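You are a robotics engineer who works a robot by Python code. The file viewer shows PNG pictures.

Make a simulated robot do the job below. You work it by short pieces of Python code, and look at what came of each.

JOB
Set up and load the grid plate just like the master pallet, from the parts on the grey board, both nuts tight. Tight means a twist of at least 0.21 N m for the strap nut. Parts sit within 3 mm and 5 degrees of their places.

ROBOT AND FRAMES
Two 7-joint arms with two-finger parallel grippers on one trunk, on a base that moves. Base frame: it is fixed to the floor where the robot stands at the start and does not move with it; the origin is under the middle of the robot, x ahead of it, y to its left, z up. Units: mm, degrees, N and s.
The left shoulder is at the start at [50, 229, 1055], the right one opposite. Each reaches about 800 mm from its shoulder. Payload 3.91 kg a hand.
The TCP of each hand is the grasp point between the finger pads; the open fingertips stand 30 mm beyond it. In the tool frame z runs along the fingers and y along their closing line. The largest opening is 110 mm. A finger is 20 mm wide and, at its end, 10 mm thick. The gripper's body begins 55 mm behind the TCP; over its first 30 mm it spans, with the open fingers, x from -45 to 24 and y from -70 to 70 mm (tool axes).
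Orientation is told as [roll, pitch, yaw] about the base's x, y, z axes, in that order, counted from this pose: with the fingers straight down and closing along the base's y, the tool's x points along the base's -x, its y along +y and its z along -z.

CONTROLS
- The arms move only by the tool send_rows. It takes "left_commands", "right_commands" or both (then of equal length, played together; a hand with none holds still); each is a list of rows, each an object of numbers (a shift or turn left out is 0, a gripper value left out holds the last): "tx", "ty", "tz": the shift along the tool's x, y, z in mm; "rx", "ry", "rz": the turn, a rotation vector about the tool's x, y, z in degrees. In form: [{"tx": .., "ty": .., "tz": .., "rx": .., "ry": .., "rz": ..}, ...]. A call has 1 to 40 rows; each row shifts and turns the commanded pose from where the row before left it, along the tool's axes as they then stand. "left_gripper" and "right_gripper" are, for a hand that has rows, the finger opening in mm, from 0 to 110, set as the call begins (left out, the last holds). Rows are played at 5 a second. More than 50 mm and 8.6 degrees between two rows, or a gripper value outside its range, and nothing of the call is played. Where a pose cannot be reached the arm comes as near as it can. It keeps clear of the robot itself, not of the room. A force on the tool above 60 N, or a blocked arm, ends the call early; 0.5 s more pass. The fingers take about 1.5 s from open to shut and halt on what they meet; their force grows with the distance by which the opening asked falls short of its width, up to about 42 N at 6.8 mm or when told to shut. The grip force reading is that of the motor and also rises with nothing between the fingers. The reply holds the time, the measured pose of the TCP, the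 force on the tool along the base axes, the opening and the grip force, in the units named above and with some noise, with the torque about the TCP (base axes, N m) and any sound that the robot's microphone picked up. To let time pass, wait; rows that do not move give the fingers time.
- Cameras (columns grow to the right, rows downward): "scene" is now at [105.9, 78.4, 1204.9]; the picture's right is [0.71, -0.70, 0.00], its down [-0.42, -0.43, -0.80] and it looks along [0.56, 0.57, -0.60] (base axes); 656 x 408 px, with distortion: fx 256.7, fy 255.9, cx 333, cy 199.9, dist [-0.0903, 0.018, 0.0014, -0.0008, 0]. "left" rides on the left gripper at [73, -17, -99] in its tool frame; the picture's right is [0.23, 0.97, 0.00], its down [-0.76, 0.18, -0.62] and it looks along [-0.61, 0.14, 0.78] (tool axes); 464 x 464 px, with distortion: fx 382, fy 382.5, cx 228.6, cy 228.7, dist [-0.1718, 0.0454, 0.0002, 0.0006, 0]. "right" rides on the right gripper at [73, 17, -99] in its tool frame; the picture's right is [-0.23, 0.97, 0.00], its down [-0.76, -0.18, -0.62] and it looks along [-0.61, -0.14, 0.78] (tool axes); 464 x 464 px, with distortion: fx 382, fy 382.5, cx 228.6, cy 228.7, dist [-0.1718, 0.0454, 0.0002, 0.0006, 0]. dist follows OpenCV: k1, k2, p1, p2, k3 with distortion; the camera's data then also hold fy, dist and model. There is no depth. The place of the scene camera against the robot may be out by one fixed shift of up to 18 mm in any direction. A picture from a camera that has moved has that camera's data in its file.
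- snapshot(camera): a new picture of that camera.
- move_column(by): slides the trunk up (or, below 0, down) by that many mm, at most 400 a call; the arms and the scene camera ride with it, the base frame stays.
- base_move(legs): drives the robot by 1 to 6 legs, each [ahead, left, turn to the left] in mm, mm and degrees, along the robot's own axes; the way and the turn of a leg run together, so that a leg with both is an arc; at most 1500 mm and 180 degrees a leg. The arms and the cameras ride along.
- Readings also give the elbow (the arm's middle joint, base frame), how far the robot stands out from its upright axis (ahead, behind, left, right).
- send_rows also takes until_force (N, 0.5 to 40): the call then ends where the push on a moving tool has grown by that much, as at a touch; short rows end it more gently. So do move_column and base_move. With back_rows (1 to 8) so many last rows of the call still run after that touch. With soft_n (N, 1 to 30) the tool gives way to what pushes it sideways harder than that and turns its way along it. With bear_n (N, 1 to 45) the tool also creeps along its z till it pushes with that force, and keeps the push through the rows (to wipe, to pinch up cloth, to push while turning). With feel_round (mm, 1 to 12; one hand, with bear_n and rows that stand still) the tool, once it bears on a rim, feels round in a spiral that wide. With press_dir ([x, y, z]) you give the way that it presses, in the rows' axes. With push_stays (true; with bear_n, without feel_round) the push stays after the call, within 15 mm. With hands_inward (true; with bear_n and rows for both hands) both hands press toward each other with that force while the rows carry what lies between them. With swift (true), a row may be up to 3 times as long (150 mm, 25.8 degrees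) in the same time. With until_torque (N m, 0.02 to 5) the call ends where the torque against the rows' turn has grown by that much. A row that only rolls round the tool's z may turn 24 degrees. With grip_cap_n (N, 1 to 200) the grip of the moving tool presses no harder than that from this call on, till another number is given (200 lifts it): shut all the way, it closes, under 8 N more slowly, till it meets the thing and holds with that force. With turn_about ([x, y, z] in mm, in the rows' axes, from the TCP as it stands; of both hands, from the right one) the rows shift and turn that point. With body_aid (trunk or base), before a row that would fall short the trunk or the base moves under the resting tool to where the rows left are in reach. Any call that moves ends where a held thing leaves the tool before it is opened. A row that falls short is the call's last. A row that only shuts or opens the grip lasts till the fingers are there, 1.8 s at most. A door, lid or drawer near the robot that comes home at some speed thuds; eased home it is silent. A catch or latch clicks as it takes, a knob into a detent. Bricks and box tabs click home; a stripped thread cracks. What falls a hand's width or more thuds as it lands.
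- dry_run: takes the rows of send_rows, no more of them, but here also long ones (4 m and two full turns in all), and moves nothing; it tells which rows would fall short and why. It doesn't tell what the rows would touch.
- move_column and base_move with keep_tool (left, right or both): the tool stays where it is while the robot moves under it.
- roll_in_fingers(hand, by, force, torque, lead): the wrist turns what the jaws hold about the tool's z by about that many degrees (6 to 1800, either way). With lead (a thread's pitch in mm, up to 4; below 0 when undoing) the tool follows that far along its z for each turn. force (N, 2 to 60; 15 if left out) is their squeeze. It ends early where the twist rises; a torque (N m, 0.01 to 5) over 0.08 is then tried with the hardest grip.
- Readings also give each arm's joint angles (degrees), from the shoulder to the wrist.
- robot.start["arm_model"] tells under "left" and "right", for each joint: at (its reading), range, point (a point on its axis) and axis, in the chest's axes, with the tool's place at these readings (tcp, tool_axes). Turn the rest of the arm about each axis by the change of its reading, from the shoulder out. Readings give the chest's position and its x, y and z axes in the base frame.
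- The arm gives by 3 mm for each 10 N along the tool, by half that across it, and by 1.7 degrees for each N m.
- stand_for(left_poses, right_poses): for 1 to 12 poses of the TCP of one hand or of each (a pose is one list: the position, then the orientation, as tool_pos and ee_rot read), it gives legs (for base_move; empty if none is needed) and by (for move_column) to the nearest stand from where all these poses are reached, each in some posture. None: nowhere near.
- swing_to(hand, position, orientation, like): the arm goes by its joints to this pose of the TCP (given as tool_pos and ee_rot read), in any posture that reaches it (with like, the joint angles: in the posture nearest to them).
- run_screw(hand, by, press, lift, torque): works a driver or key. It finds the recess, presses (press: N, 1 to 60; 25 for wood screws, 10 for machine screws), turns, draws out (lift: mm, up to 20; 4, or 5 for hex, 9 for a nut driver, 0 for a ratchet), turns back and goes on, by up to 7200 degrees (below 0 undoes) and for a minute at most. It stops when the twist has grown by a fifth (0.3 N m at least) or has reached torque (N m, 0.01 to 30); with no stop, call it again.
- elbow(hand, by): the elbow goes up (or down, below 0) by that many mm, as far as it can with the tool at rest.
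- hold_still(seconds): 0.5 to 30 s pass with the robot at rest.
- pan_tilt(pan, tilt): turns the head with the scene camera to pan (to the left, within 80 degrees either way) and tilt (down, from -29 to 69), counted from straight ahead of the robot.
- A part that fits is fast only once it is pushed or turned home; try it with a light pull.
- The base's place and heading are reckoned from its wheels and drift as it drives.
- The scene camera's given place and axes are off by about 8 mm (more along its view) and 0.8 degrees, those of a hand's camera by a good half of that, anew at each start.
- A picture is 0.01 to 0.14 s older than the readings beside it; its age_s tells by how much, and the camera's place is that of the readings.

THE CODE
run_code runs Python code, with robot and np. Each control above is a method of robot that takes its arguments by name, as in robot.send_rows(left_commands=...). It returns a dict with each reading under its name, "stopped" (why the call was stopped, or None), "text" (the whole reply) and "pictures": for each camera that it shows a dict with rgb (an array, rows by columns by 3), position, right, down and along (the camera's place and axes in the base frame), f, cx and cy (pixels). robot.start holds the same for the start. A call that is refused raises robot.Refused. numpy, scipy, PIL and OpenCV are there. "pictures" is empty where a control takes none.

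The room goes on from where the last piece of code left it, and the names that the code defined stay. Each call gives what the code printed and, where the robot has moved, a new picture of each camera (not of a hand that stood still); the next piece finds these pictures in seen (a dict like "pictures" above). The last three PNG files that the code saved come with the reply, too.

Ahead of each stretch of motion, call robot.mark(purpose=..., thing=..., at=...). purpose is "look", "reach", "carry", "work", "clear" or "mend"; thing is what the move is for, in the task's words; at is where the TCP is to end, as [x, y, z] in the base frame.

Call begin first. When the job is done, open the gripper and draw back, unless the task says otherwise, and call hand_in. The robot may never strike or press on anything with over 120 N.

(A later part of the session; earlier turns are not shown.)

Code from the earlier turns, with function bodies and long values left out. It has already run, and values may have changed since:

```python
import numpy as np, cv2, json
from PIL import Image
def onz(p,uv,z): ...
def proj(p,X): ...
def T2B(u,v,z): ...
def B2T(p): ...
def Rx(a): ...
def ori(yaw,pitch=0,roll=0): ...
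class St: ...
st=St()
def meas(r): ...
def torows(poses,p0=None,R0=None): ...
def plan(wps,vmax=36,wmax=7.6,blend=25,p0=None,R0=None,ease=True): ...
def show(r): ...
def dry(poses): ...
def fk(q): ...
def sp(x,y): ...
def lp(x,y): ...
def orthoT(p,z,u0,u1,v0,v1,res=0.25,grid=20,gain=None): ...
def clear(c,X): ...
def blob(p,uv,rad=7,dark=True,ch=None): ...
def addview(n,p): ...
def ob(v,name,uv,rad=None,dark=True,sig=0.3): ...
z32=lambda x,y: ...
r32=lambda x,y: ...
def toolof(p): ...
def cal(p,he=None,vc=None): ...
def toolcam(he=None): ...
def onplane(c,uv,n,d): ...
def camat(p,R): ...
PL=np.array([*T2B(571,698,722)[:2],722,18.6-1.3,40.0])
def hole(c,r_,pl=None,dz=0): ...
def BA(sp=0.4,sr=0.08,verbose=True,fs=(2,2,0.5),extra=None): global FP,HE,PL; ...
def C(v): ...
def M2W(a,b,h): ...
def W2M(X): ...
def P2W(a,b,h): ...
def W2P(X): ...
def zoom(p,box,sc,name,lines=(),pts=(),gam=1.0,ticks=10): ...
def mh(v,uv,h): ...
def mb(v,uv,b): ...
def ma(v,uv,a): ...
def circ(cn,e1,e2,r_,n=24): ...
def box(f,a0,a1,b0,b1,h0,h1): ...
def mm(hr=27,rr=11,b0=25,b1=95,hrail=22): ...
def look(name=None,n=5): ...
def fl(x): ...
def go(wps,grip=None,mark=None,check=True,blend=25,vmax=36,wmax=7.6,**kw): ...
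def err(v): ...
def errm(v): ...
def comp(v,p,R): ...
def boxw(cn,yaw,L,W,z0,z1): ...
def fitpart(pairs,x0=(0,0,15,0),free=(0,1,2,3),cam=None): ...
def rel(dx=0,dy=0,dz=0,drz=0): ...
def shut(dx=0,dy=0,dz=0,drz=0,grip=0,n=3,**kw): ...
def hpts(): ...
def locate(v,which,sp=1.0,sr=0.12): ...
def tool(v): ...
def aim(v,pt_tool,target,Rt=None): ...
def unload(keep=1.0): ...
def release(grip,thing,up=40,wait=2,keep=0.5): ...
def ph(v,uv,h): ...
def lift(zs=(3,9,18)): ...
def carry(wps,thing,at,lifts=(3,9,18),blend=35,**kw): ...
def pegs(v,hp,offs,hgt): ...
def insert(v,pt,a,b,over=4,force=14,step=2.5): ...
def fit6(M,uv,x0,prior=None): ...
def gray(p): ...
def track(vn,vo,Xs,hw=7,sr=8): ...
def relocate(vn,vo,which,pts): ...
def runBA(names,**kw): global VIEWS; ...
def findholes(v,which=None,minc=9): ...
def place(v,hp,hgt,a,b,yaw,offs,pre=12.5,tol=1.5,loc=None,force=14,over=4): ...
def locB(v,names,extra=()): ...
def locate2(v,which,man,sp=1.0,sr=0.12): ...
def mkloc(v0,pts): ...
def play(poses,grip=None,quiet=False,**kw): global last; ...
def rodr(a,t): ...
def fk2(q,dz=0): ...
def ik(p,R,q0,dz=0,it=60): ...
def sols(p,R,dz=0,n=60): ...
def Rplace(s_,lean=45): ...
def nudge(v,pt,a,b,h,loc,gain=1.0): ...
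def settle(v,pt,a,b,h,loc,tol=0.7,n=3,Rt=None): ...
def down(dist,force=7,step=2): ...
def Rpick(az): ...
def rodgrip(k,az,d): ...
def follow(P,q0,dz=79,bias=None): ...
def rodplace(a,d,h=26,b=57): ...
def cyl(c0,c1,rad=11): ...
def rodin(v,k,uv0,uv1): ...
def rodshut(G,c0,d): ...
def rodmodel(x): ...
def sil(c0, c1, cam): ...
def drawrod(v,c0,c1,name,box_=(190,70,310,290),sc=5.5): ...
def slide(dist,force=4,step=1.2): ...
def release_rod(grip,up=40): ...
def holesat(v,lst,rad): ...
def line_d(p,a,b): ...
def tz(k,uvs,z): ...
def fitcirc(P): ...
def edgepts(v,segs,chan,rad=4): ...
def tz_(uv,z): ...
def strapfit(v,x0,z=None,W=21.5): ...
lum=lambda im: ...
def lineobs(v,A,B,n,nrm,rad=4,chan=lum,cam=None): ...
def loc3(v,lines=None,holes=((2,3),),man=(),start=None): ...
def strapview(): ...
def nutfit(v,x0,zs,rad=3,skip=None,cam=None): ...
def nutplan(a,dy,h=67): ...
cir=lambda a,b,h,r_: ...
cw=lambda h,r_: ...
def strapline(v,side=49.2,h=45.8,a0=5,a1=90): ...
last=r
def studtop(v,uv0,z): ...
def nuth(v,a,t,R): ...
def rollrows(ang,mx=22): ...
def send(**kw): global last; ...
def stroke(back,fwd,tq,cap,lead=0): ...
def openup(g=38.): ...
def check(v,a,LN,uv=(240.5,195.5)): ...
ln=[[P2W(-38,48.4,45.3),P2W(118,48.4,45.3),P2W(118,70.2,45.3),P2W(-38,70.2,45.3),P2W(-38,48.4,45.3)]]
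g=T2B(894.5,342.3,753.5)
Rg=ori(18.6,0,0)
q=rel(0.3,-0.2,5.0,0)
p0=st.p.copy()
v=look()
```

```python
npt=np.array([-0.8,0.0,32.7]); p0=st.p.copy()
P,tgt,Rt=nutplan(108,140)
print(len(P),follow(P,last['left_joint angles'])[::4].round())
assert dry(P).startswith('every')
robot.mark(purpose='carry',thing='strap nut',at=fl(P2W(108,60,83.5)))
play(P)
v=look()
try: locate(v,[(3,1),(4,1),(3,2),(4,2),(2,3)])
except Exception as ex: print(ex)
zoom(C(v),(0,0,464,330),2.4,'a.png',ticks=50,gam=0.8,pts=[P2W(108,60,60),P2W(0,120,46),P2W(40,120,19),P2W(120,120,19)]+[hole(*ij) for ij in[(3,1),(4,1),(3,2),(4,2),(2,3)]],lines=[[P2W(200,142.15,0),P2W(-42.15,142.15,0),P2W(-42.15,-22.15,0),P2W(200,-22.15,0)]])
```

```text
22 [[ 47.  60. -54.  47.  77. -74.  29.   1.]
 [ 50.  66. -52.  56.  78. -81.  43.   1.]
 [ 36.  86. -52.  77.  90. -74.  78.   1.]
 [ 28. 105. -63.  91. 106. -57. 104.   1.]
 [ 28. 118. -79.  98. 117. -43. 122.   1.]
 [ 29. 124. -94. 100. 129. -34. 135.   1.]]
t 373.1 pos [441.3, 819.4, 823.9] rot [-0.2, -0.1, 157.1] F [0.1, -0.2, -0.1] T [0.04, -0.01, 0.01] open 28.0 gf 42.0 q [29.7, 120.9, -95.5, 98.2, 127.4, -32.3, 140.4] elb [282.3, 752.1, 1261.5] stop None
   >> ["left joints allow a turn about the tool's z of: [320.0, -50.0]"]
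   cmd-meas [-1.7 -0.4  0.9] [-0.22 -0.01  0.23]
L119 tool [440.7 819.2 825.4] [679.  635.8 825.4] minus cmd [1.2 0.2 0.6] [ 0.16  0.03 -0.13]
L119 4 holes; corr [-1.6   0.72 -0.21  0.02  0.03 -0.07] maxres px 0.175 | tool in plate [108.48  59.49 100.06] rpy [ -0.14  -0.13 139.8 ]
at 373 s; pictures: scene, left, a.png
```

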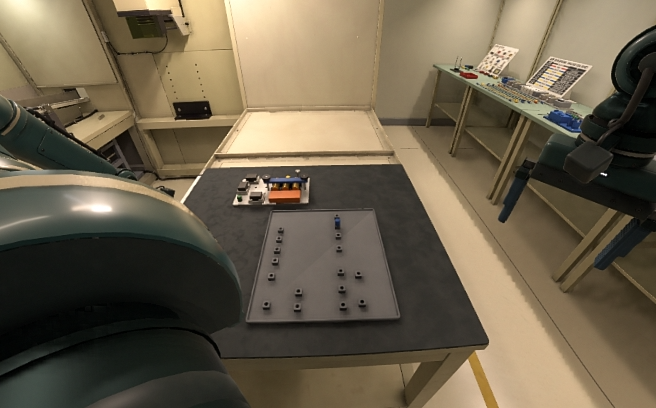

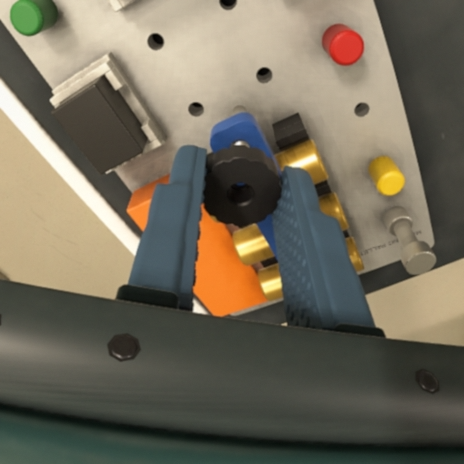

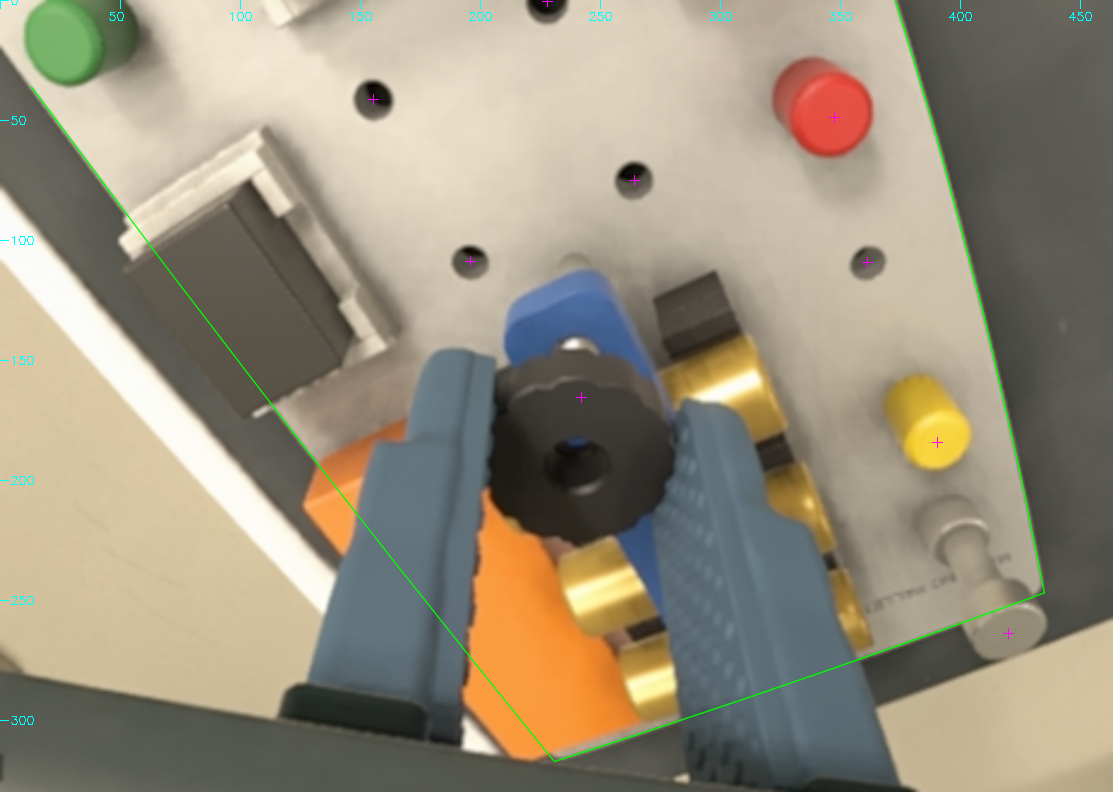

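```python
t,R=tool(v); print('nut bottom',W2P(t+R@npt))
def rr_(h,a1=118.5,b0=48.6,b1=70.3,rc=4):
    pts=[P2W(90,b0,h)]+[P2W(a1-rc+rc*np.sin(x),b0+rc-rc*np.cos(x),h) for x in np.linspace(0,np.pi/2,5)]+[P2W(a1-rc+rc*np.cos(x),b1-rc+rc*np.sin(x),h) for x in np.linspace(0,np.pi/2,5)]+[P2W(90,b1,h)]
    return pts
a=zoom(C(v),(200,100,285,170),8,None,ticks=10,gam=0.7); b=zoom(C(v),(200,100,285,170),8,None,ticks=10,gam=0.7,lines=[rr_(45.3),cir(108.5,59.5,45.3,4.5)])
a2=zoom(C('L104'),(175,225,260,295),8,None,ticks=10,gam=1.3); b2=zoom(C('L104'),(175,225,260,295),8,None,ticks=10,gam=1.3,lines=[rr_(45.3),cir(108.5,59.5,45.3,4.5)])
Image.fromarray(np.vstack([np.hstack([a,b]),np.hstack([a2,b2])])).save('a.png')
```

```text
nut bottom [107.87  58.87  67.36]
at 373 s; pictures: a.png
```

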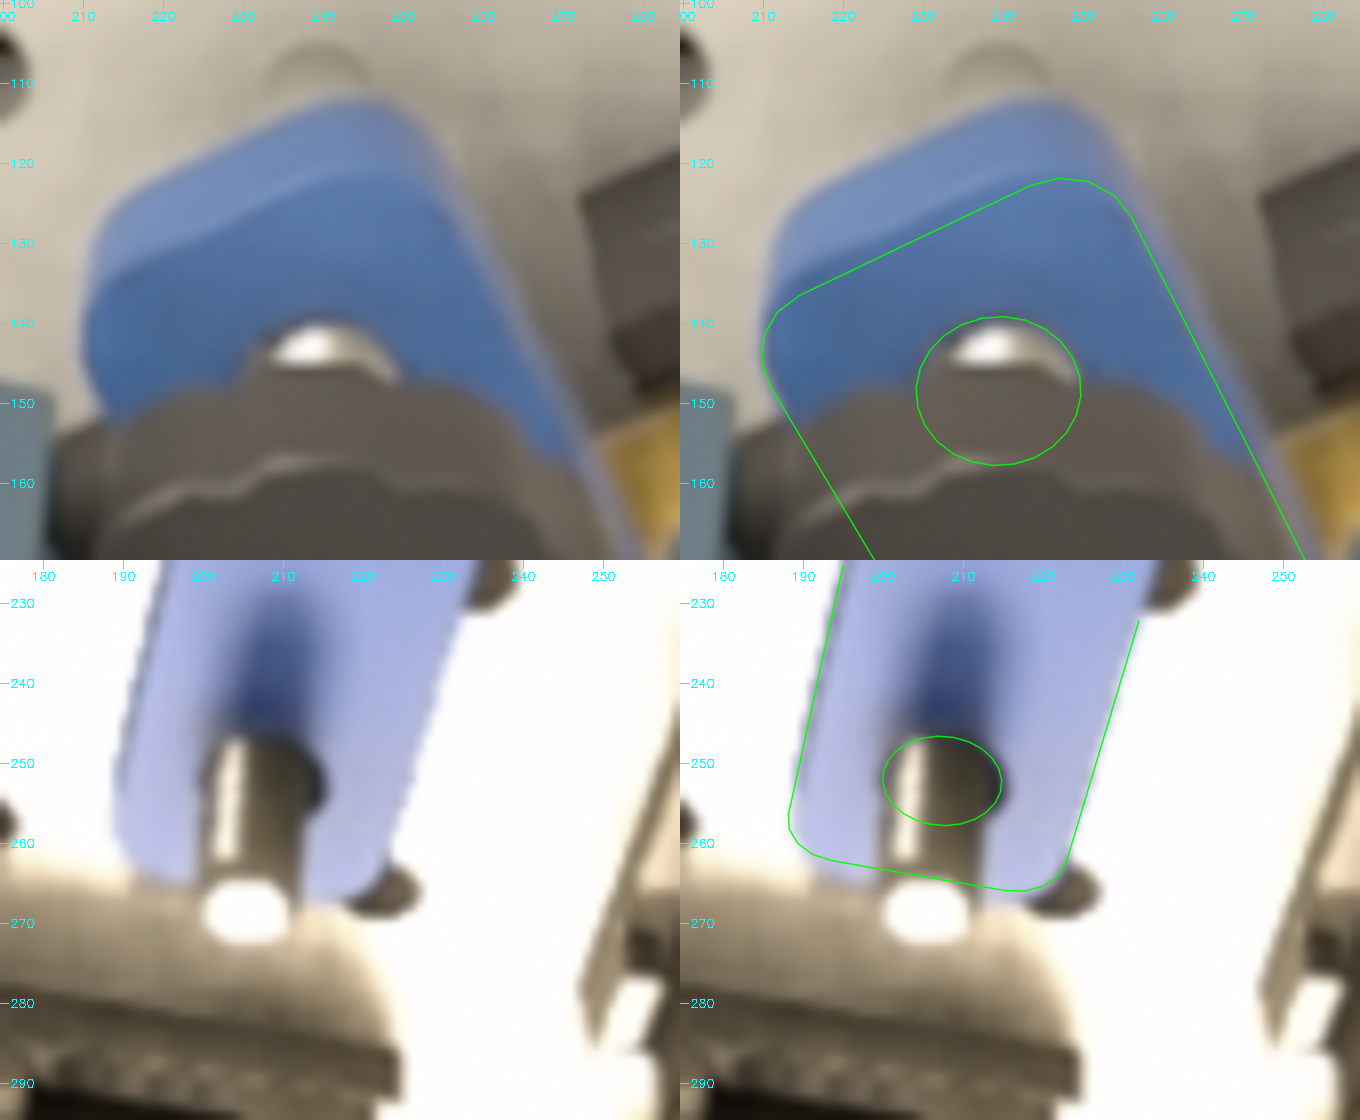

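```python
q=aim(v,npt,P2W(108,60.1,63),ori(PL[3]+140,0,0)); p0=st.p.copy()
P=[((p0+q[0])/2,q[1]),q]+[(q[0]-[0,0,z],q[1]) for z in np.arange(1.5,16.6,1.5)]
r=play(P,until_force=5)
v=look(); locate(v,[(3,1),(4,1),(3,2),(2,3)]); t,R=tool(v); print('nut bottom',W2P(t+R@npt),'stud in tool',R.T@(P2W(108,60,60)-t))
zoom(C(v),(180,110,310,240),6,'a.png',ticks=10,gam=0.5)
```

```text
t 376.0 pos [440.4, 819.4, 806.9] rot [0.0, 0.1, 157.2] F [1.1, 0.5, 0.4] T [0.05, 0.0, 0.01] open 28.0 gf 42.5 q [30.2, 118.4, -97.3, 96.9, 127.8, -30.4, 140.2] elb [287.8, 757.7, 1251.0] stop stopped in row 12 (left hand): the force on the tool changed by as much as was asked; the commanded pose now lies on the row's line, as far along as the tool got
   >> ["left joints allow a turn about the tool's z of: [320.0, -50.0]", "stopped in row 12 (left hand): the force on the tool changed by as much as was asked; the commanded pose now lies on the row's line, as far along as the tool got"]
   cmd-meas [0. 0. 0.] [0. 0. 0.]
L120 tool [439.5 818.  807.7] [677.4 635.1 807.7] minus cmd [-0.9 -1.4  0.8] [-0.11  0.05  0.08]
L120 4 holes; corr [-0.6   0.98  0.77  0.05 -0.01  0.02] maxres px 0.225 | tool in plate [107.92  60.33  83.37] rpy [  0.07   0.09 139.97]
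nut bottom [107.32  59.88  50.67] stud in tool [-0.19 -0.33 23.37]
at 376 s; pictures: scene, left, a.png
```

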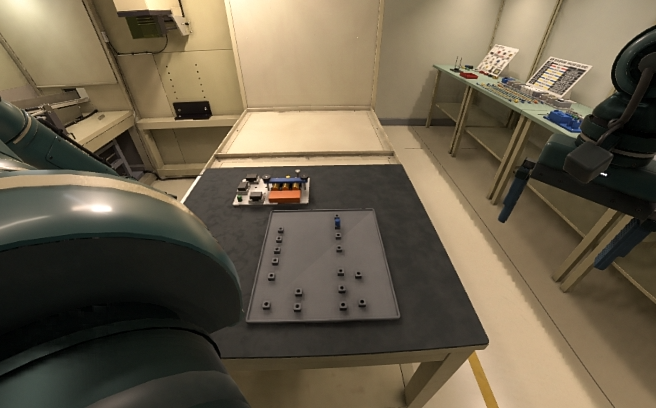

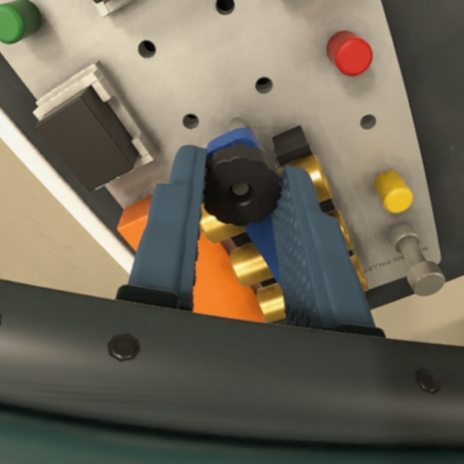

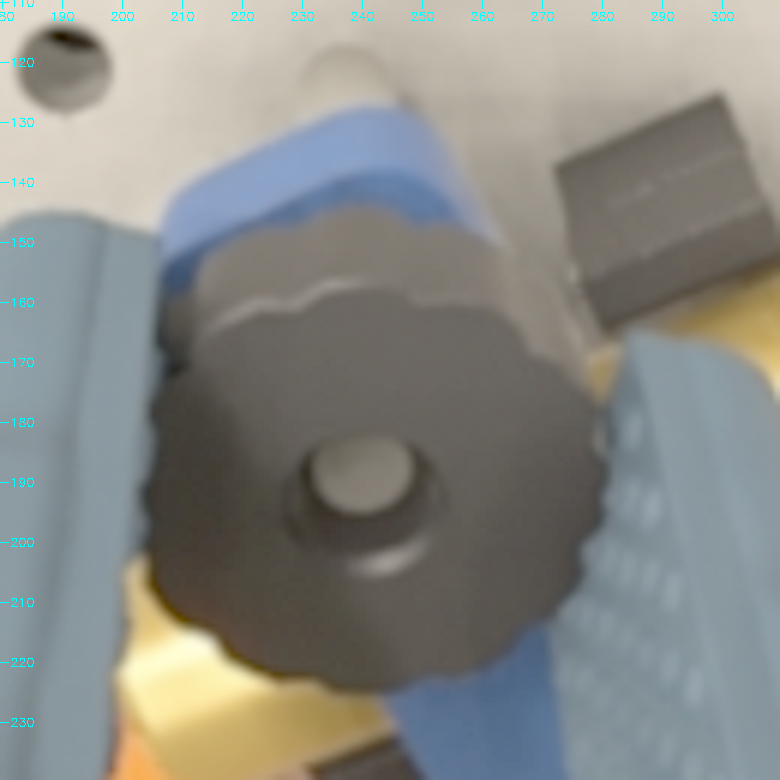

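```python
nuth(v,108,t,R)
robot.mark(purpose='work',thing='strap nut',at=fl(P2W(108,60,78.3)))
r=send(left_commands=rollrows(300),bear_n=4,turn_about=[-0.4,0,0],until_torque=0.15)
st.p,st.R=meas(r)
v=look(); locate(v,[(3,1),(4,1),(3,2),(4,2),(2,3)]); t,R=tool(v); nuth(v,108,t,R)
zoom(C(v),(180,110,310,240),6,'a.png',ticks=10,gam=0.5)
```

```text
stud in tool [-0.19 -0.33 23.37] nut top h 64.19 y 0.09 D 28.9
t 379.6 pos [440.1, 818.3, 807.3] rot [-0.1, 0.0, -143.0] F [0.3, 0.8, 3.1] T [0.01, 0.0, 0.03] open 28.0 gf 42.0 q [68.0, 123.4, -111.7, 96.7, 99.9, -49.2, -147.1] elb [212.6, 784.7, 1190.3] stop None
   >> ["left joints allow a turn about the tool's z of: [20.0, -350.0]"]
L121 tool [440.8 818.2 807.5] [678.7 634.9 807.5] minus cmd [ 0.7 -0.1  0.2] [-0.1  -0.02  0.02]
L121 3 holes; corr [-1.63  0.96  0.12  0.03  0.02  0.03] maxres px 0.175 | tool in plate [108.25  60.23  82.47] rpy [  -0.05   -0.04 -160.27]
stud in tool [-0.14 -0.28 22.47] nut top h 63.48 y 0.21 D 28.88
at 380 s; pictures: scene, left, a.png
```

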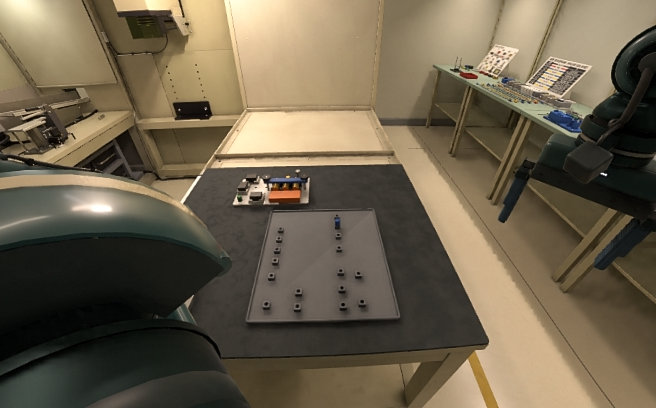

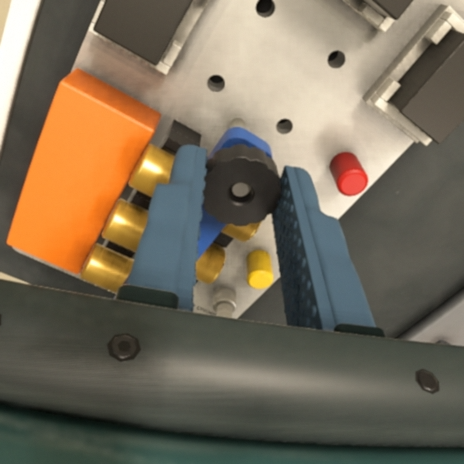

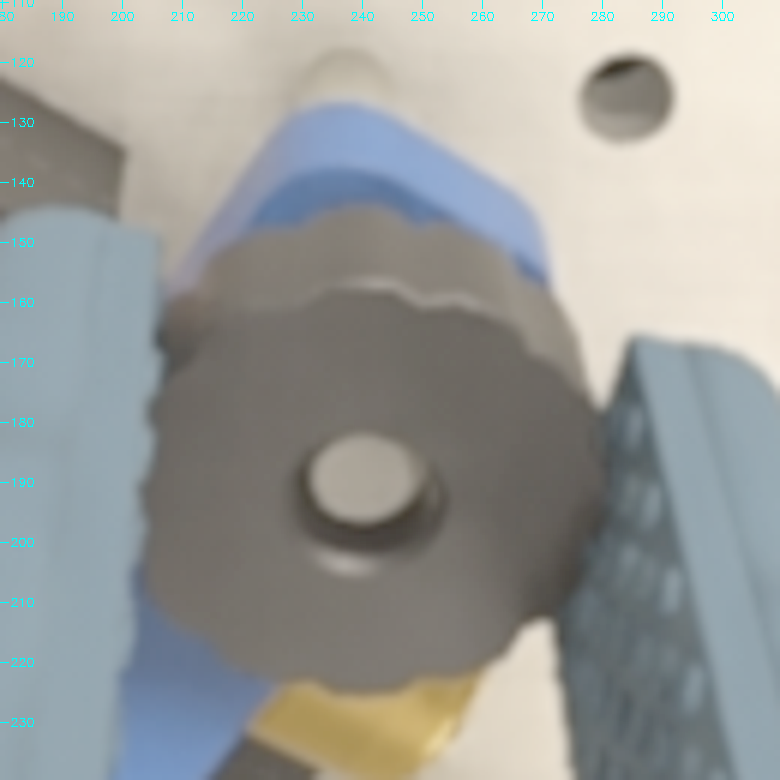

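```python
def stroke(back,fwd,tq,cap,lead=1.25,mx=22):
    openup()
    send(left_commands=rollrows(-back),left_gripper=38.)
    send(left_commands=[{}],left_gripper=0.,grip_cap_n=cap)
    rows=rollrows(fwd,mx)
    for w in rows: w['tz']=w['rz']*lead/360
    try: return send(left_commands=rows,until_torque=tq)
    except robot.Refused as ex:
        print('refused',ex); return send(left_commands=rollrows(fwd,mx),until_torque=tq)
for k in range(3):
    r=stroke(300,300,0.1,20)
    if r['stopped']: break
st.p,st.R=meas(r)
v=look(); locate(v,[(3,1),(4,1),(3,2),(4,2),(2,3)]); t,R=tool(v); nuth(v,108,t,R)
zoom(C(v),(180,110,310,240),6,'a.png',ticks=10,gam=0.5)
```

```text
t 380.1 pos [440.0, 819.3, 806.3] rot [-0.1, 0.0, -142.8] F [0.5, 0.0, 0.2] T [0.01, 0.0, -0.01] open 38.0 gf 0.0 q [68.0, 123.3, -112.0, 96.7, 99.8, -49.0, -146.7] elb [212.6, 784.7, 1190.3] stop None
   >> ["left joints allow a turn about the tool's z of: [20.0, -350.0]"]
t 383.6 pos [441.0, 819.0, 805.9] rot [-0.2, 0.3, 157.6] F [-1.5, -0.1, 0.3] T [0.0, -0.03, 0.01] open 38.0 gf 0.1 q [23.0, 118.0, -94.2, 96.9, 135.1, -27.3, 135.8] elb [303.7, 750.8, 1253.6] stop None
   >> ["left joints allow a turn about the tool's z of: [320.0, -50.0]"]
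t 384.7 pos [441.0, 818.5, 805.9] rot [-0.2, 0.3, 157.3] F [0.0, -1.7, -0.2] T [0.01, 0.02, -0.01] open 28.5 gf 21.2 q [23.2, 118.0, -94.4, 96.9, 135.1, -27.5, 135.4] elb [305.0, 751.9, 1258.5] stop None
   >> ["left joints allow a turn about the tool's z of: [320.0, -50.0]"]
t 388.1 pos [441.2, 819.1, 805.0] rot [-0.2, 0.1, -142.9] F [-0.7, 0.6, 3.4] T [-0.01, 0.04, 0.0] open 28.4 gf 19.8 q [68.8, 123.1, -112.7, 96.3, 99.4, -48.9, -146.8] elb [215.6, 783.8, 1190.5] stop None
   >> ["left joints allow a turn about the tool's z of: [20.0, -350.0]"]
t 388.6 pos [441.3, 819.4, 803.4] rot [-0.2, 0.1, -143.0] F [0.3, -0.1, -0.3] T [0.03, 0.01, -0.02] open 38.2 gf 0.0 q [68.8, 123.0, -112.9, 96.3, 99.4, -48.7, -146.9] elb [215.6, 783.8, 1190.5] stop None
   >> ["left joints allow a turn about the tool's z of: [20.0, -350.0]"]
t 392.0 pos [440.9, 819.5, 803.4] rot [0.0, 0.2, 157.4] F [0.0, 0.0, 0.1] T [-0.02, -0.03, -0.01] open 38.2 gf 0.1 q [23.7, 117.2, -94.9, 96.3, 134.6, -27.4, 135.8] elb [304.5, 752.7, 1252.9] stop None
   >> ["left joints allow a turn about the tool's z of: [320.0, -50.0]"]
t 393.3 pos [440.3, 819.2, 804.0] rot [0.1, 0.1, 157.4] F [-1.6, -0.9, 0.1] T [-0.06, -0.02, -0.02] open 28.3 gf 20.3 q [23.7, 117.2, -94.9, 96.3, 134.7, -27.6, 135.7] elb [304.5, 752.7, 1252.9] stop None
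   >> ["left joints allow a turn about the tool's z of: [320.0, -50.0]"]
t 396.7 pos [439.7, 818.6, 801.4] rot [0.0, 0.0, -143.0] F [-1.4, -1.5, 1.1] T [-0.01, -0.01, 0.05] open 28.2 gf 19.8 q [69.6, 123.0, -113.4, 96.2, 99.2, -48.9, -146.8] elb [214.4, 784.7, 1188.1] stop None
   >> ["left joints allow a turn about the tool's z of: [20.0, -350.0]"]
t 397.2 pos [439.8, 818.8, 801.5] rot [0.0, 0.0, -143.0] F [-0.4, -0.4, 0.3] T [-0.01, -0.01, 0.04] open 38.5 gf 0.1 q [69.5, 123.0, -113.4, 96.2, 99.2, -48.8, -146.9] elb [214.4, 784.7, 1188.1] stop None
   >> ["left joints allow a turn about the tool's z of: [20.0, -350.0]"]
t 400.6 pos [442.0, 819.4, 801.7] rot [0.0, 0.3, 157.4] F [-0.5, 0.0, -0.3] T [0.0, -0.02, -0.02] open 38.5 gf 0.0 q [25.6, 117.2, -95.7, 96.1, 133.0, -28.1, 136.8] elb [303.3, 752.2, 1251.2] stop None
   >> ["left joints allow a turn about the tool's z of: [320.0, -50.0]"]
t 401.8 pos [440.4, 818.0, 802.7] rot [0.0, 0.3, 157.4] F [-0.1, 0.1, 0.1] T [0.02, 0.0, 0.0] open 28.3 gf 20.3 q [25.6, 117.3, -95.8, 96.3, 133.1, -28.0, 136.8] elb [303.3, 752.2, 1251.2] stop None
   >> ["left joints allow a turn about the tool's z of: [320.0, -50.0]"]
t 405.2 pos [440.1, 820.0, 800.8] rot [0.0, 0.0, -142.9] F [0.0, -1.0, 0.3] T [0.01, 0.0, 0.03] open 28.2 gf 20.1 q [68.6, 122.9, -113.0, 96.3, 99.8, -48.5, -146.9] elb [217.4, 786.3, 1183.4] stop None
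   >> ["left joints allow a turn about the tool's z of: [20.0, -350.0]"]
L122 tool [440.9 818.7 802.2] [679.  635.3 802.2] minus cmd [ 0.8 -1.3  1.4] [-0.09 -0.05  0.1 ]
L122 3 holes; corr [-1.95  0.41 -0.47  0.03  0.03  0.07] maxres px 0.275 | tool in plate [108.05  60.18  76.57] rpy [   0.06   -0.03 -160.06]
stud in tool [ 0.02 -0.21 16.57] nut top h 60.43 y 0.35 D 29.03
at 405 s; pictures: scene, left, a.png
```

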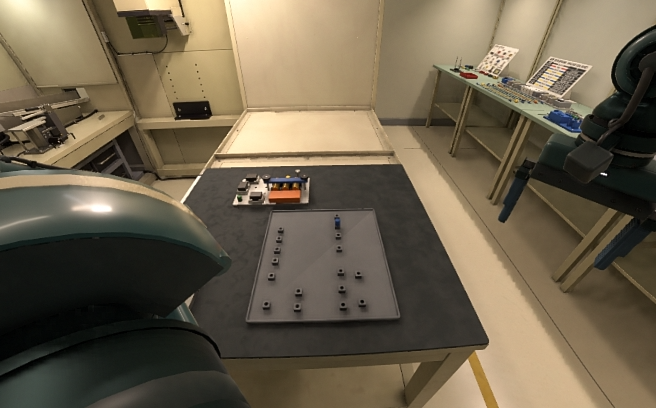

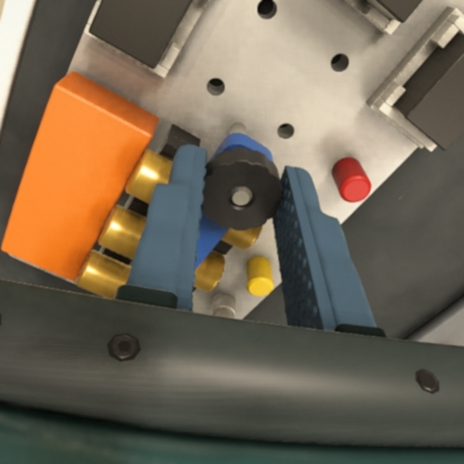

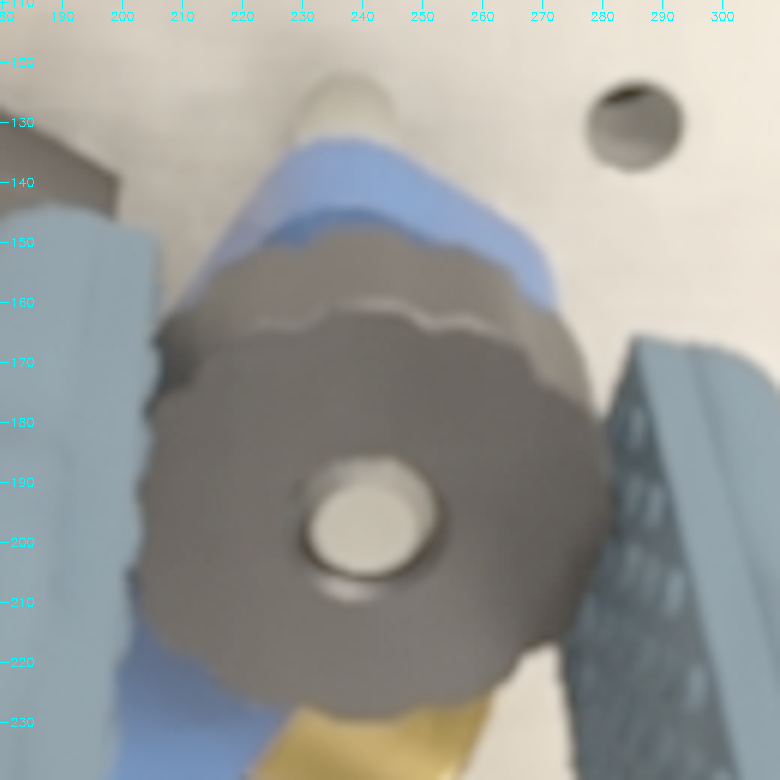

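```python
def stroke2(back,fwd,tq,cap,up=0,mx=22):
    openup()
    rows=rollrows(-back)
    for w in rows: w['tz']=-up*w['rz']/-back
    send(left_commands=rows,left_gripper=38.)
    send(left_commands=[{}],left_gripper=0.,grip_cap_n=cap)
    return send(left_commands=rollrows(fwd,mx),until_torque=tq)
r=stroke2(300,300,0.1,12,up=2.3)
st.p,st.R=meas(r)
v=look(); locate(v,[(3,1),(4,1),(3,2),(4,2),(2,3)]); t,R=tool(v); nuth(v,108,t,R)
print(studtop(v,(240.5,195),W2P(t)[2]-60),proj(C(v),P2W(108,60,60)))
zoom(C(v),(180,110,310,240),6,'a.png',ticks=10,gam=0.5)
```

```text
t 405.7 pos [440.1, 820.2, 800.8] rot [0.0, 0.0, -142.9] F [-0.2, 0.9, 0.2] T [-0.02, 0.05, -0.01] open 38.3 gf 0.0 q [68.6, 122.9, -113.0, 96.2, 99.8, -48.5, -146.9] elb [217.4, 786.3, 1183.4] stop None
   >> ["left joints allow a turn about the tool's z of: [20.0, -350.0]"]
t 409.1 pos [441.4, 818.4, 804.3] rot [0.1, 0.2, 157.5] F [-0.9, 0.1, -0.2] T [-0.03, -0.03, 0.0] open 38.3 gf 0.0 q [25.6, 118.1, -95.4, 96.9, 132.6, -28.5, 137.2] elb [299.5, 750.3, 1253.6] stop None
   >> ["left joints allow a turn about the tool's z of: [320.0, -50.0]"]
t 410.3 pos [441.5, 818.9, 804.4] rot [0.0, 0.3, 157.5] F [0.0, 1.2, 1.1] T [-0.04, 0.01, -0.05] open 28.8 gf 7.5 q [25.6, 118.1, -95.4, 96.8, 132.6, -28.5, 137.2] elb [299.5, 750.3, 1253.6] stop None
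   >> ["left joints allow a turn about the tool's z of: [320.0, -50.0]"]
t 414.4 pos [440.3, 819.3, 802.5] rot [0.1, 0.6, -142.8] F [1.0, 4.1, -0.8] T [-0.01, -0.06, 0.06] open 28.9 gf 8.0 q [68.4, 123.8, -112.0, 97.2, 99.2, -48.8, -146.3] elb [211.3, 784.5, 1186.0] stop None
   >> ["left joints allow a turn about the tool's z of: [20.0, -350.0]"]
L123 tool [440.8 817.9 804.4] [678.7 634.5 804.4] minus cmd [ 0.5 -1.4  1.9] [-0.18 -0.02  0.25]
L123 3 holes; corr [-2.09  1.15 -0.13  0.04  0.03  0.05] maxres px 0.175 | tool in plate [107.83  60.24  79.19] rpy [   0.21    0.51 -159.83]
stud in tool [ 0.07 -0.24 19.19] nut top h 59.49 y 0.1 D 29.01
(array([240.87, 193.04]), np.float64(6.534018676545397)) [240.26 192.72]
at 414 s; pictures: scene, a.png
```

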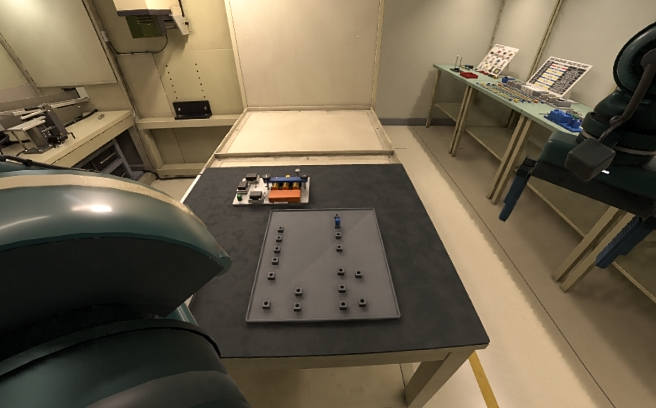

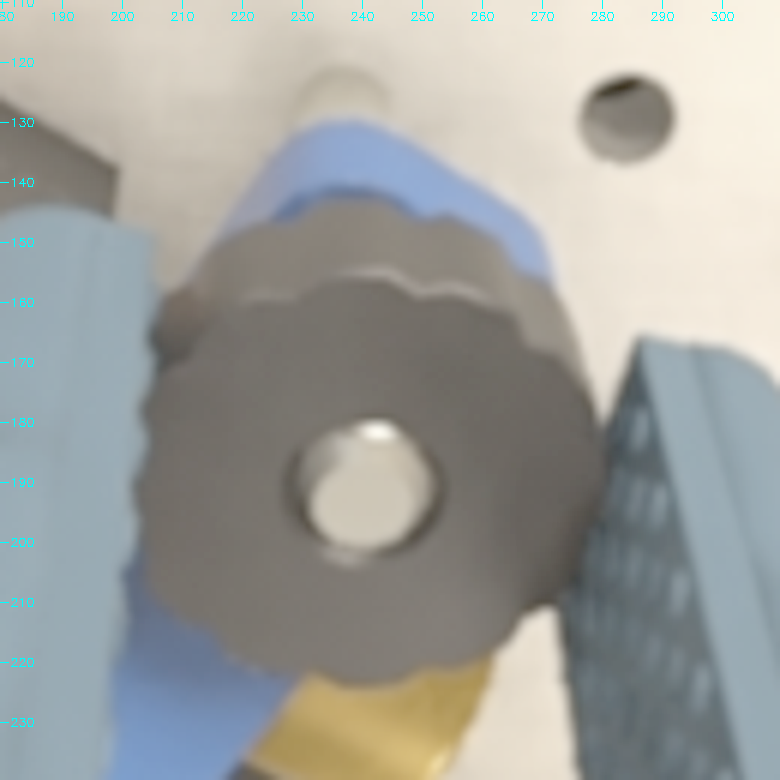

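```python
r=stroke2(270,270,0.1,20,up=0,mx=10)
print(r['text'][-400:])
st.p,st.R=meas(r)
v=look(); locate(v,[(3,1),(4,1),(3,2),(4,2),(2,3)]); t,R=tool(v); nuth(v,108,t,R)
zoom(C(v),(0,0,464,330),2.4,'a.png',ticks=50,gam=0.7,pts=[P2W(108,60,60),P2W(-28,60,60)],lines=[[P2W(-39.5,48.6,45.3),P2W(119.7,48.6,45.3),P2W(119.7,70.3,45.3),P2W(-39.5,70.3,45.3),P2W(-39.5,48.6,45.3)]])
```

```text
t 415.0 pos [440.0, 818.7, 804.5] rot [-0.1, 0.0, -142.9] F [-0.3, 0.2, -0.8] T [-0.01, -0.02, 0.05] open 37.5 gf 0.0 q [68.3, 123.6, -111.9, 97.0, 99.5, -49.3, -146.6] elb [213.3, 783.3, 1187.2] stop None
   >> ["left joints allow a turn about the tool's z of: [20.0, -350.0]"]
t 418.2 pos [439.1, 817.8, 803.0] rot [-0.1, 0.1, 127.5] F [1.4, -0.3, 0.1] T [0.01, 0.01, 0.03] open 37.5 gf 0.1 q [35.1, 118.2, -99.9, 96.6, 123.4, -31.8, 113.3] elb [280.4, 761.4, 1240.7] stop None
   >> ["left joints allow a turn about the tool's z of: [290.0, -80.0]"]
t 418.9 pos [440.4, 819.3, 803.8] rot [0.0, 0.1, 127.3] F [0.7, 1.5, 0.2] T [0.0, 0.08, 0.06] open 28.5 gf 12.2 q [35.3, 118.2, -100.1, 96.5, 123.5, -31.9, 112.8] elb [282.9, 763.2, 1246.4] stop None
   >> ["left joints allow a turn about the tool's z of: [290.0, -80.0]"]
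t 424.0 pos [440.2, 818.9, 803.0] rot [0.0, -0.2, 33.0] F [0.5, -1.7, 0.3] T [-0.03, 0.0, -0.03] open 28.3 gf 20.9 q [51.5, 119.9, -106.8, 96.4, 110.9, -39.3, 25.2] elb [245.3, 774.2, 1220.3] stop stopped in row 11 (left hand): the torque grew by the amount asked; the commanded pose is now the measured one
   >> ["left joints allow a turn about the tool's z of: [200.0, -180.0]", 'stopped in row 11 (left hand): the torque grew by the amount asked; the commanded pose is now the measured one']
 -180.0]
trunk travel left (down, up): [-359.0, 144.0]
robot x, y, heading: [60.7, 296.3, -29.1]
stands out: [525.0, 295.0, 689.0, 301.0]
chest position: [58.3, 301.0, 1140.4]
chest axes: [[0.8764, -0.4815, -0.0001], [0.4815, 0.8764, 0.0], [0.0, -0.0001, 1.0]]
head pan, tilt: [45.6, 37.0]
stopped in row 11 (left hand): the torque grew by the amount asked; the commanded pose is now the measured one
L124 tool [437.8 820.  803.3] [676.5 637.6 803.3] minus cmd [-2.4  1.1  0.3] [ 0.01 -0.02  0.17]
L124 1 holes; corr [ 1.46 -0.16  0.42 -0.   -0.03  0.  ] maxres px 0.025 | tool in plate [108.54  59.58  78.59] rpy [-0.03 -0.24 15.85]
stud in tool [ 0.72 -0.25 18.59] nut top h 58.1 y -0.06 D 28.98
at 424 s; pictures: scene, left, a.png
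```

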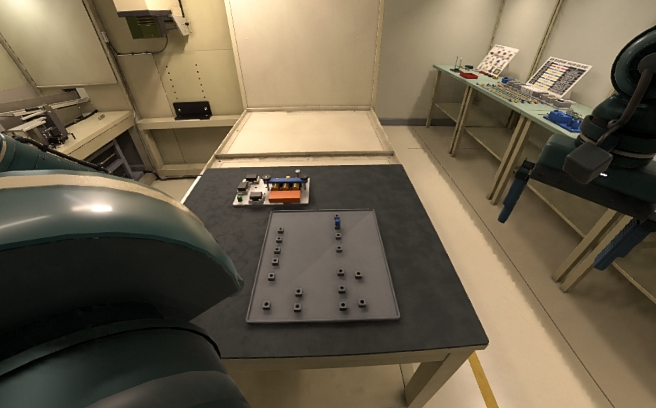

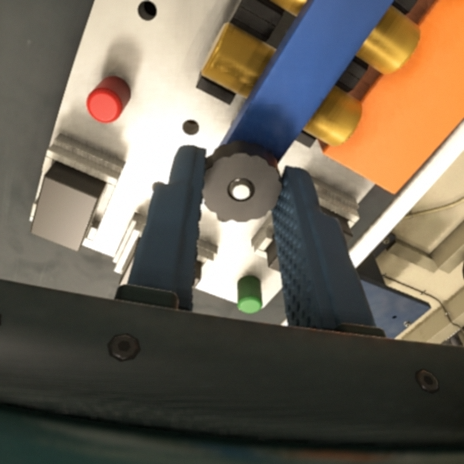

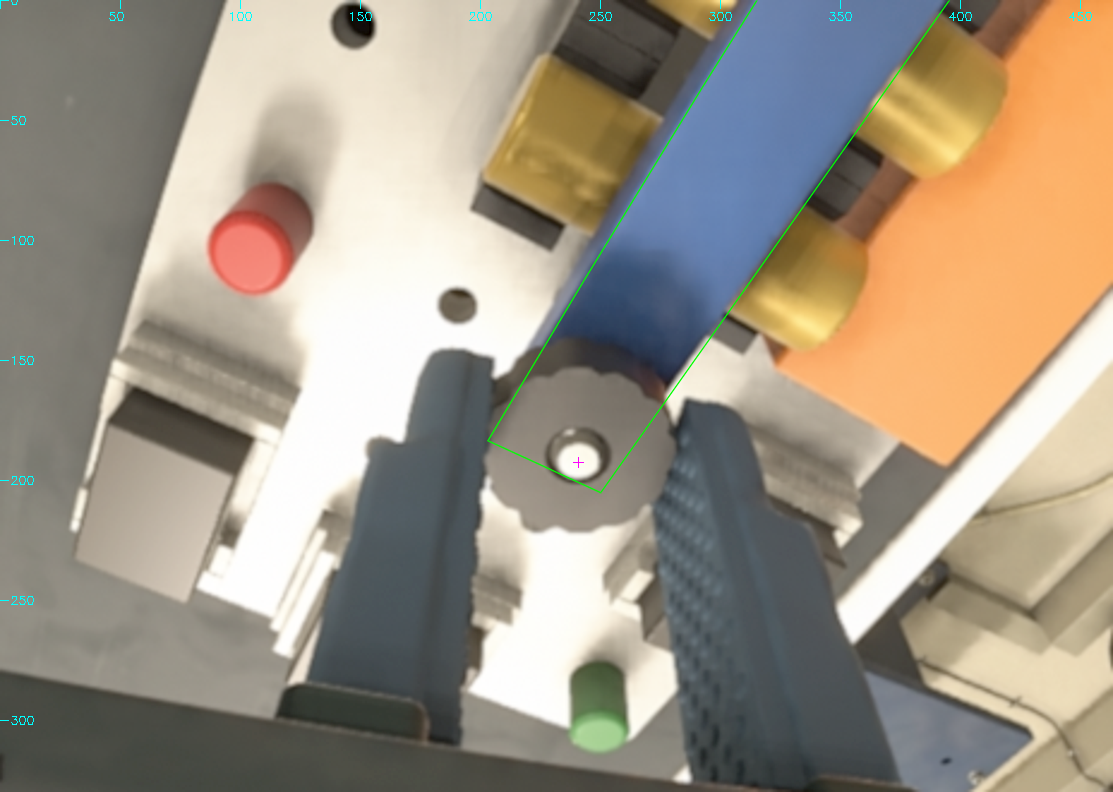

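```python
def phase(k,z):
    x=np.array([0,0,z],float); import io,contextlib
    with contextlib.redirect_stdout(io.StringIO()): ang,rr=nutfit(k,x,[z])
    m=(np.abs(((ang+90)%180)-90)<62)
    c=((rr-np.median(rr)).clip(-.6,.4)*np.exp(1j*12*np.radians(ang)))[m].mean(); return round(np.degrees(np.angle(c))/12,1),round(abs(c),2)
for k,z in (('L118',19.3),('L121',19),('L122',16.3),('L123',19.7),('L124',20.3)): print(k,phase(k,z))
a=zoom(C('L123'),(190,130,290,235),6,None,ticks=10,gam=0.5);b=zoom(C(v),(190,130,290,235),6,None,ticks=10,gam=0.5)
Image.fromarray(np.hstack([a,b])).save('a.png')
```

```text
L118 (np.float64(-8.4), np.float64(0.15))
L121 (np.float64(-13.1), np.float64(0.12))
L122 (np.float64(-11.2), np.float64(0.1))
L123 (np.float64(14.3), np.float64(0.09))
L124 (np.float64(14.8), np.float64(0.15))
at 424 s; pictures: a.png
```

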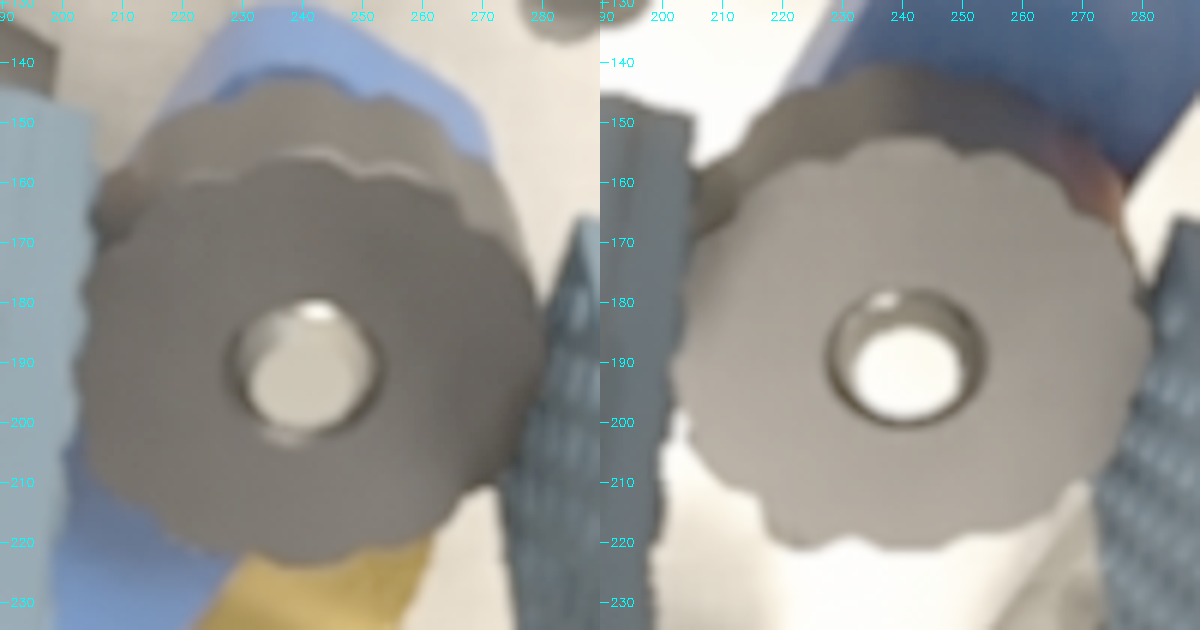

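```python
send(left_commands=[{}],left_gripper=0.,grip_cap_n=200)
y0=last['left_ee_rot'][2]
r=send(left_commands=[dict(rz=3.)]*30,until_torque=0.3)
print('turned',y0-r['left_ee_rot'][2]); print([l for l in r['text'].split('\n') if 'sound' in l or 'hear' in l])
st.p,st.R=meas(r)
v=look(); print(phase(v,20.3))
```

```text
t 424.5 pos [440.2, 818.8, 803.0] rot [0.0, -0.2, 33.0] F [0.3, -0.6, 0.4] T [0.02, 0.01, 0.03] open 28.0 gf 40.6 q [51.5, 119.9, -106.8, 96.4, 110.9, -39.3, 25.3] elb [250.7, 772.3, 1223.0] stop None
   >> ["left joints allow a turn about the tool's z of: [200.0, -180.0]"]
t 431.4 pos [440.4, 818.6, 802.4] rot [-0.1, -0.1, -56.5] F [1.4, -2.6, 0.6] T [0.03, -0.01, 0.15] open 28.0 gf 40.8 q [61.8, 121.6, -110.5, 96.3, 104.5, -44.8, -62.0] elb [228.9, 779.6, 1202.5] stop None
   >> ["left joints allow a turn about the tool's z of: [110.0, -270.0]"]
turned 89.5
[]
L125 tool [439.9 819.1 803.9] [678.2 636.  803.9] minus cmd [-0.5  0.5  1.5] [-0.15 -0.12  0.15]
(np.float64(14.9), np.float64(0.13))
at 431 s; pictures: scene, left
```

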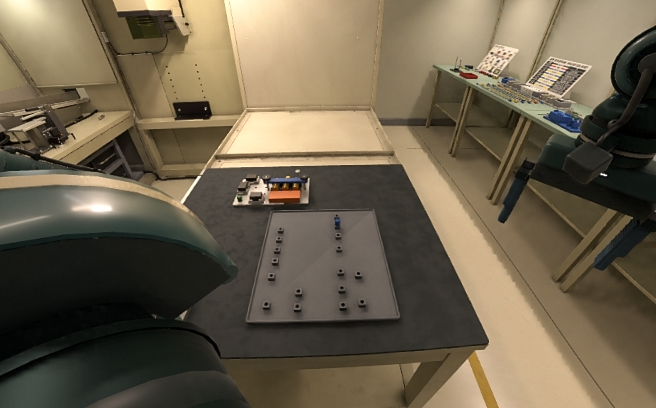

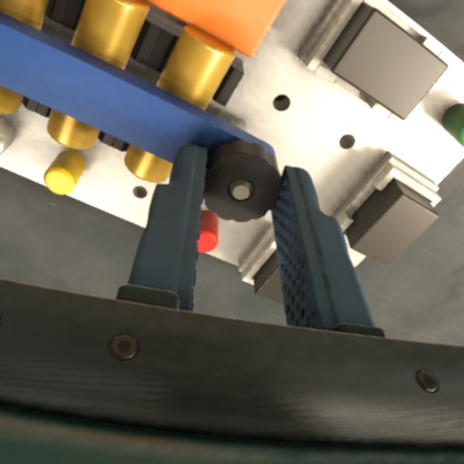

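```python
uv2,D=studtop(v,(240.5,192),18.6); print(uv2,D)
man=holesat(v,[(3,1),(4,1),(2,3)],10); print([m[1] for m in man])
t,R=loc3(v,[((20,142.15,0),(100,142.15,0),9,(0,1,0))],holes=(),man=man+[((108,60,60),uv2,0.2)])
nuth(v,108,t,R)
Q=strapline(v,70.2,45.8,0,85); print(Q[:,:2].T)
Q=strapline(v,47.9,35.8,0,100); print(Q[:,:2].T)
print('baseline'); print(strapline('L114',70.8,45.8,40,100)[:,:2].T); print(strapline('L114',47.9,35.8,-20,80)[:,:2].T)
zoom(C(v),(0,0,330,230),3.5,'a.png',ticks=50,gam=0.7,pts=[P2W(108,60,60),P2W(-28,60,60)],lines=[[P2W(0,48.4,45.3),P2W(119.7,48.4,45.3),P2W(119.7,70.1,45.3),P2W(0,70.1,45.3)],[P2W(0,48.4,35.5),P2W(119.7,48.4,35.5)]])
```

```text
[240.66 192.26] 6.130485331570842
[array([281.17, 102.33]), array([346.75, 141.4 ]), array([139.7 , 191.72])]
L125 corr [-0.55 -0.14 -0.11  0.02 -0.03 -0.06] inliers 15 / 17 | tool in plate [108.41  60.46  78.64] rpy [ -0.05  -0.3  -73.73]
stud in tool [ 0.66 -0.26 18.64] nut top h 57.61 y 0.31 D 29.22
[[20.   25.   30.   35.   40.   45.   50.   55.   60.   65.   70.   75.   80.   85.  ]
 [69.43 69.45 69.37 69.36 69.3  69.36 69.36 69.43 69.27 69.32 69.25 69.25 69.24 72.15]]
[[ 11.76  17.65  23.53  29.41  35.29  41.18  47.06  52.94  58.82  64.7   70.59  76.47  82.35  88.23  94.11 100.  ]
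 [ 48.09  48.02  47.99  48.02  47.9   47.99  47.96  47.97  47.86  47.9   47.84  47.83  47.82  47.84  47.82  48.13]]
baseline
[[40.   43.53 47.06 50.59 54.12 57.65 61.18 64.7  68.23 71.76 75.29 78.82 82.35 85.88 89.41 92.94 96.47]
 [69.66 69.66 69.71 69.73 69.7  69.64 69.67 69.66 69.64 69.22 69.1  69.06 69.18 69.13 68.97 69.1  69.75]]
[[-20.   -14.12  -8.24  -2.35   3.53   9.41  15.29  21.18  27.06  32.94  38.82  44.7   50.59  56.47  62.35  68.23  74.12  80.  ]
 [ 48.03  48.01  47.98  47.97  48.05  48.06  48.03  47.89  48.02  47.97  48.2   48.02  48.25  48.01  47.96  47.97  48.03  45.59]]
at 431 s; pictures: a.png
```

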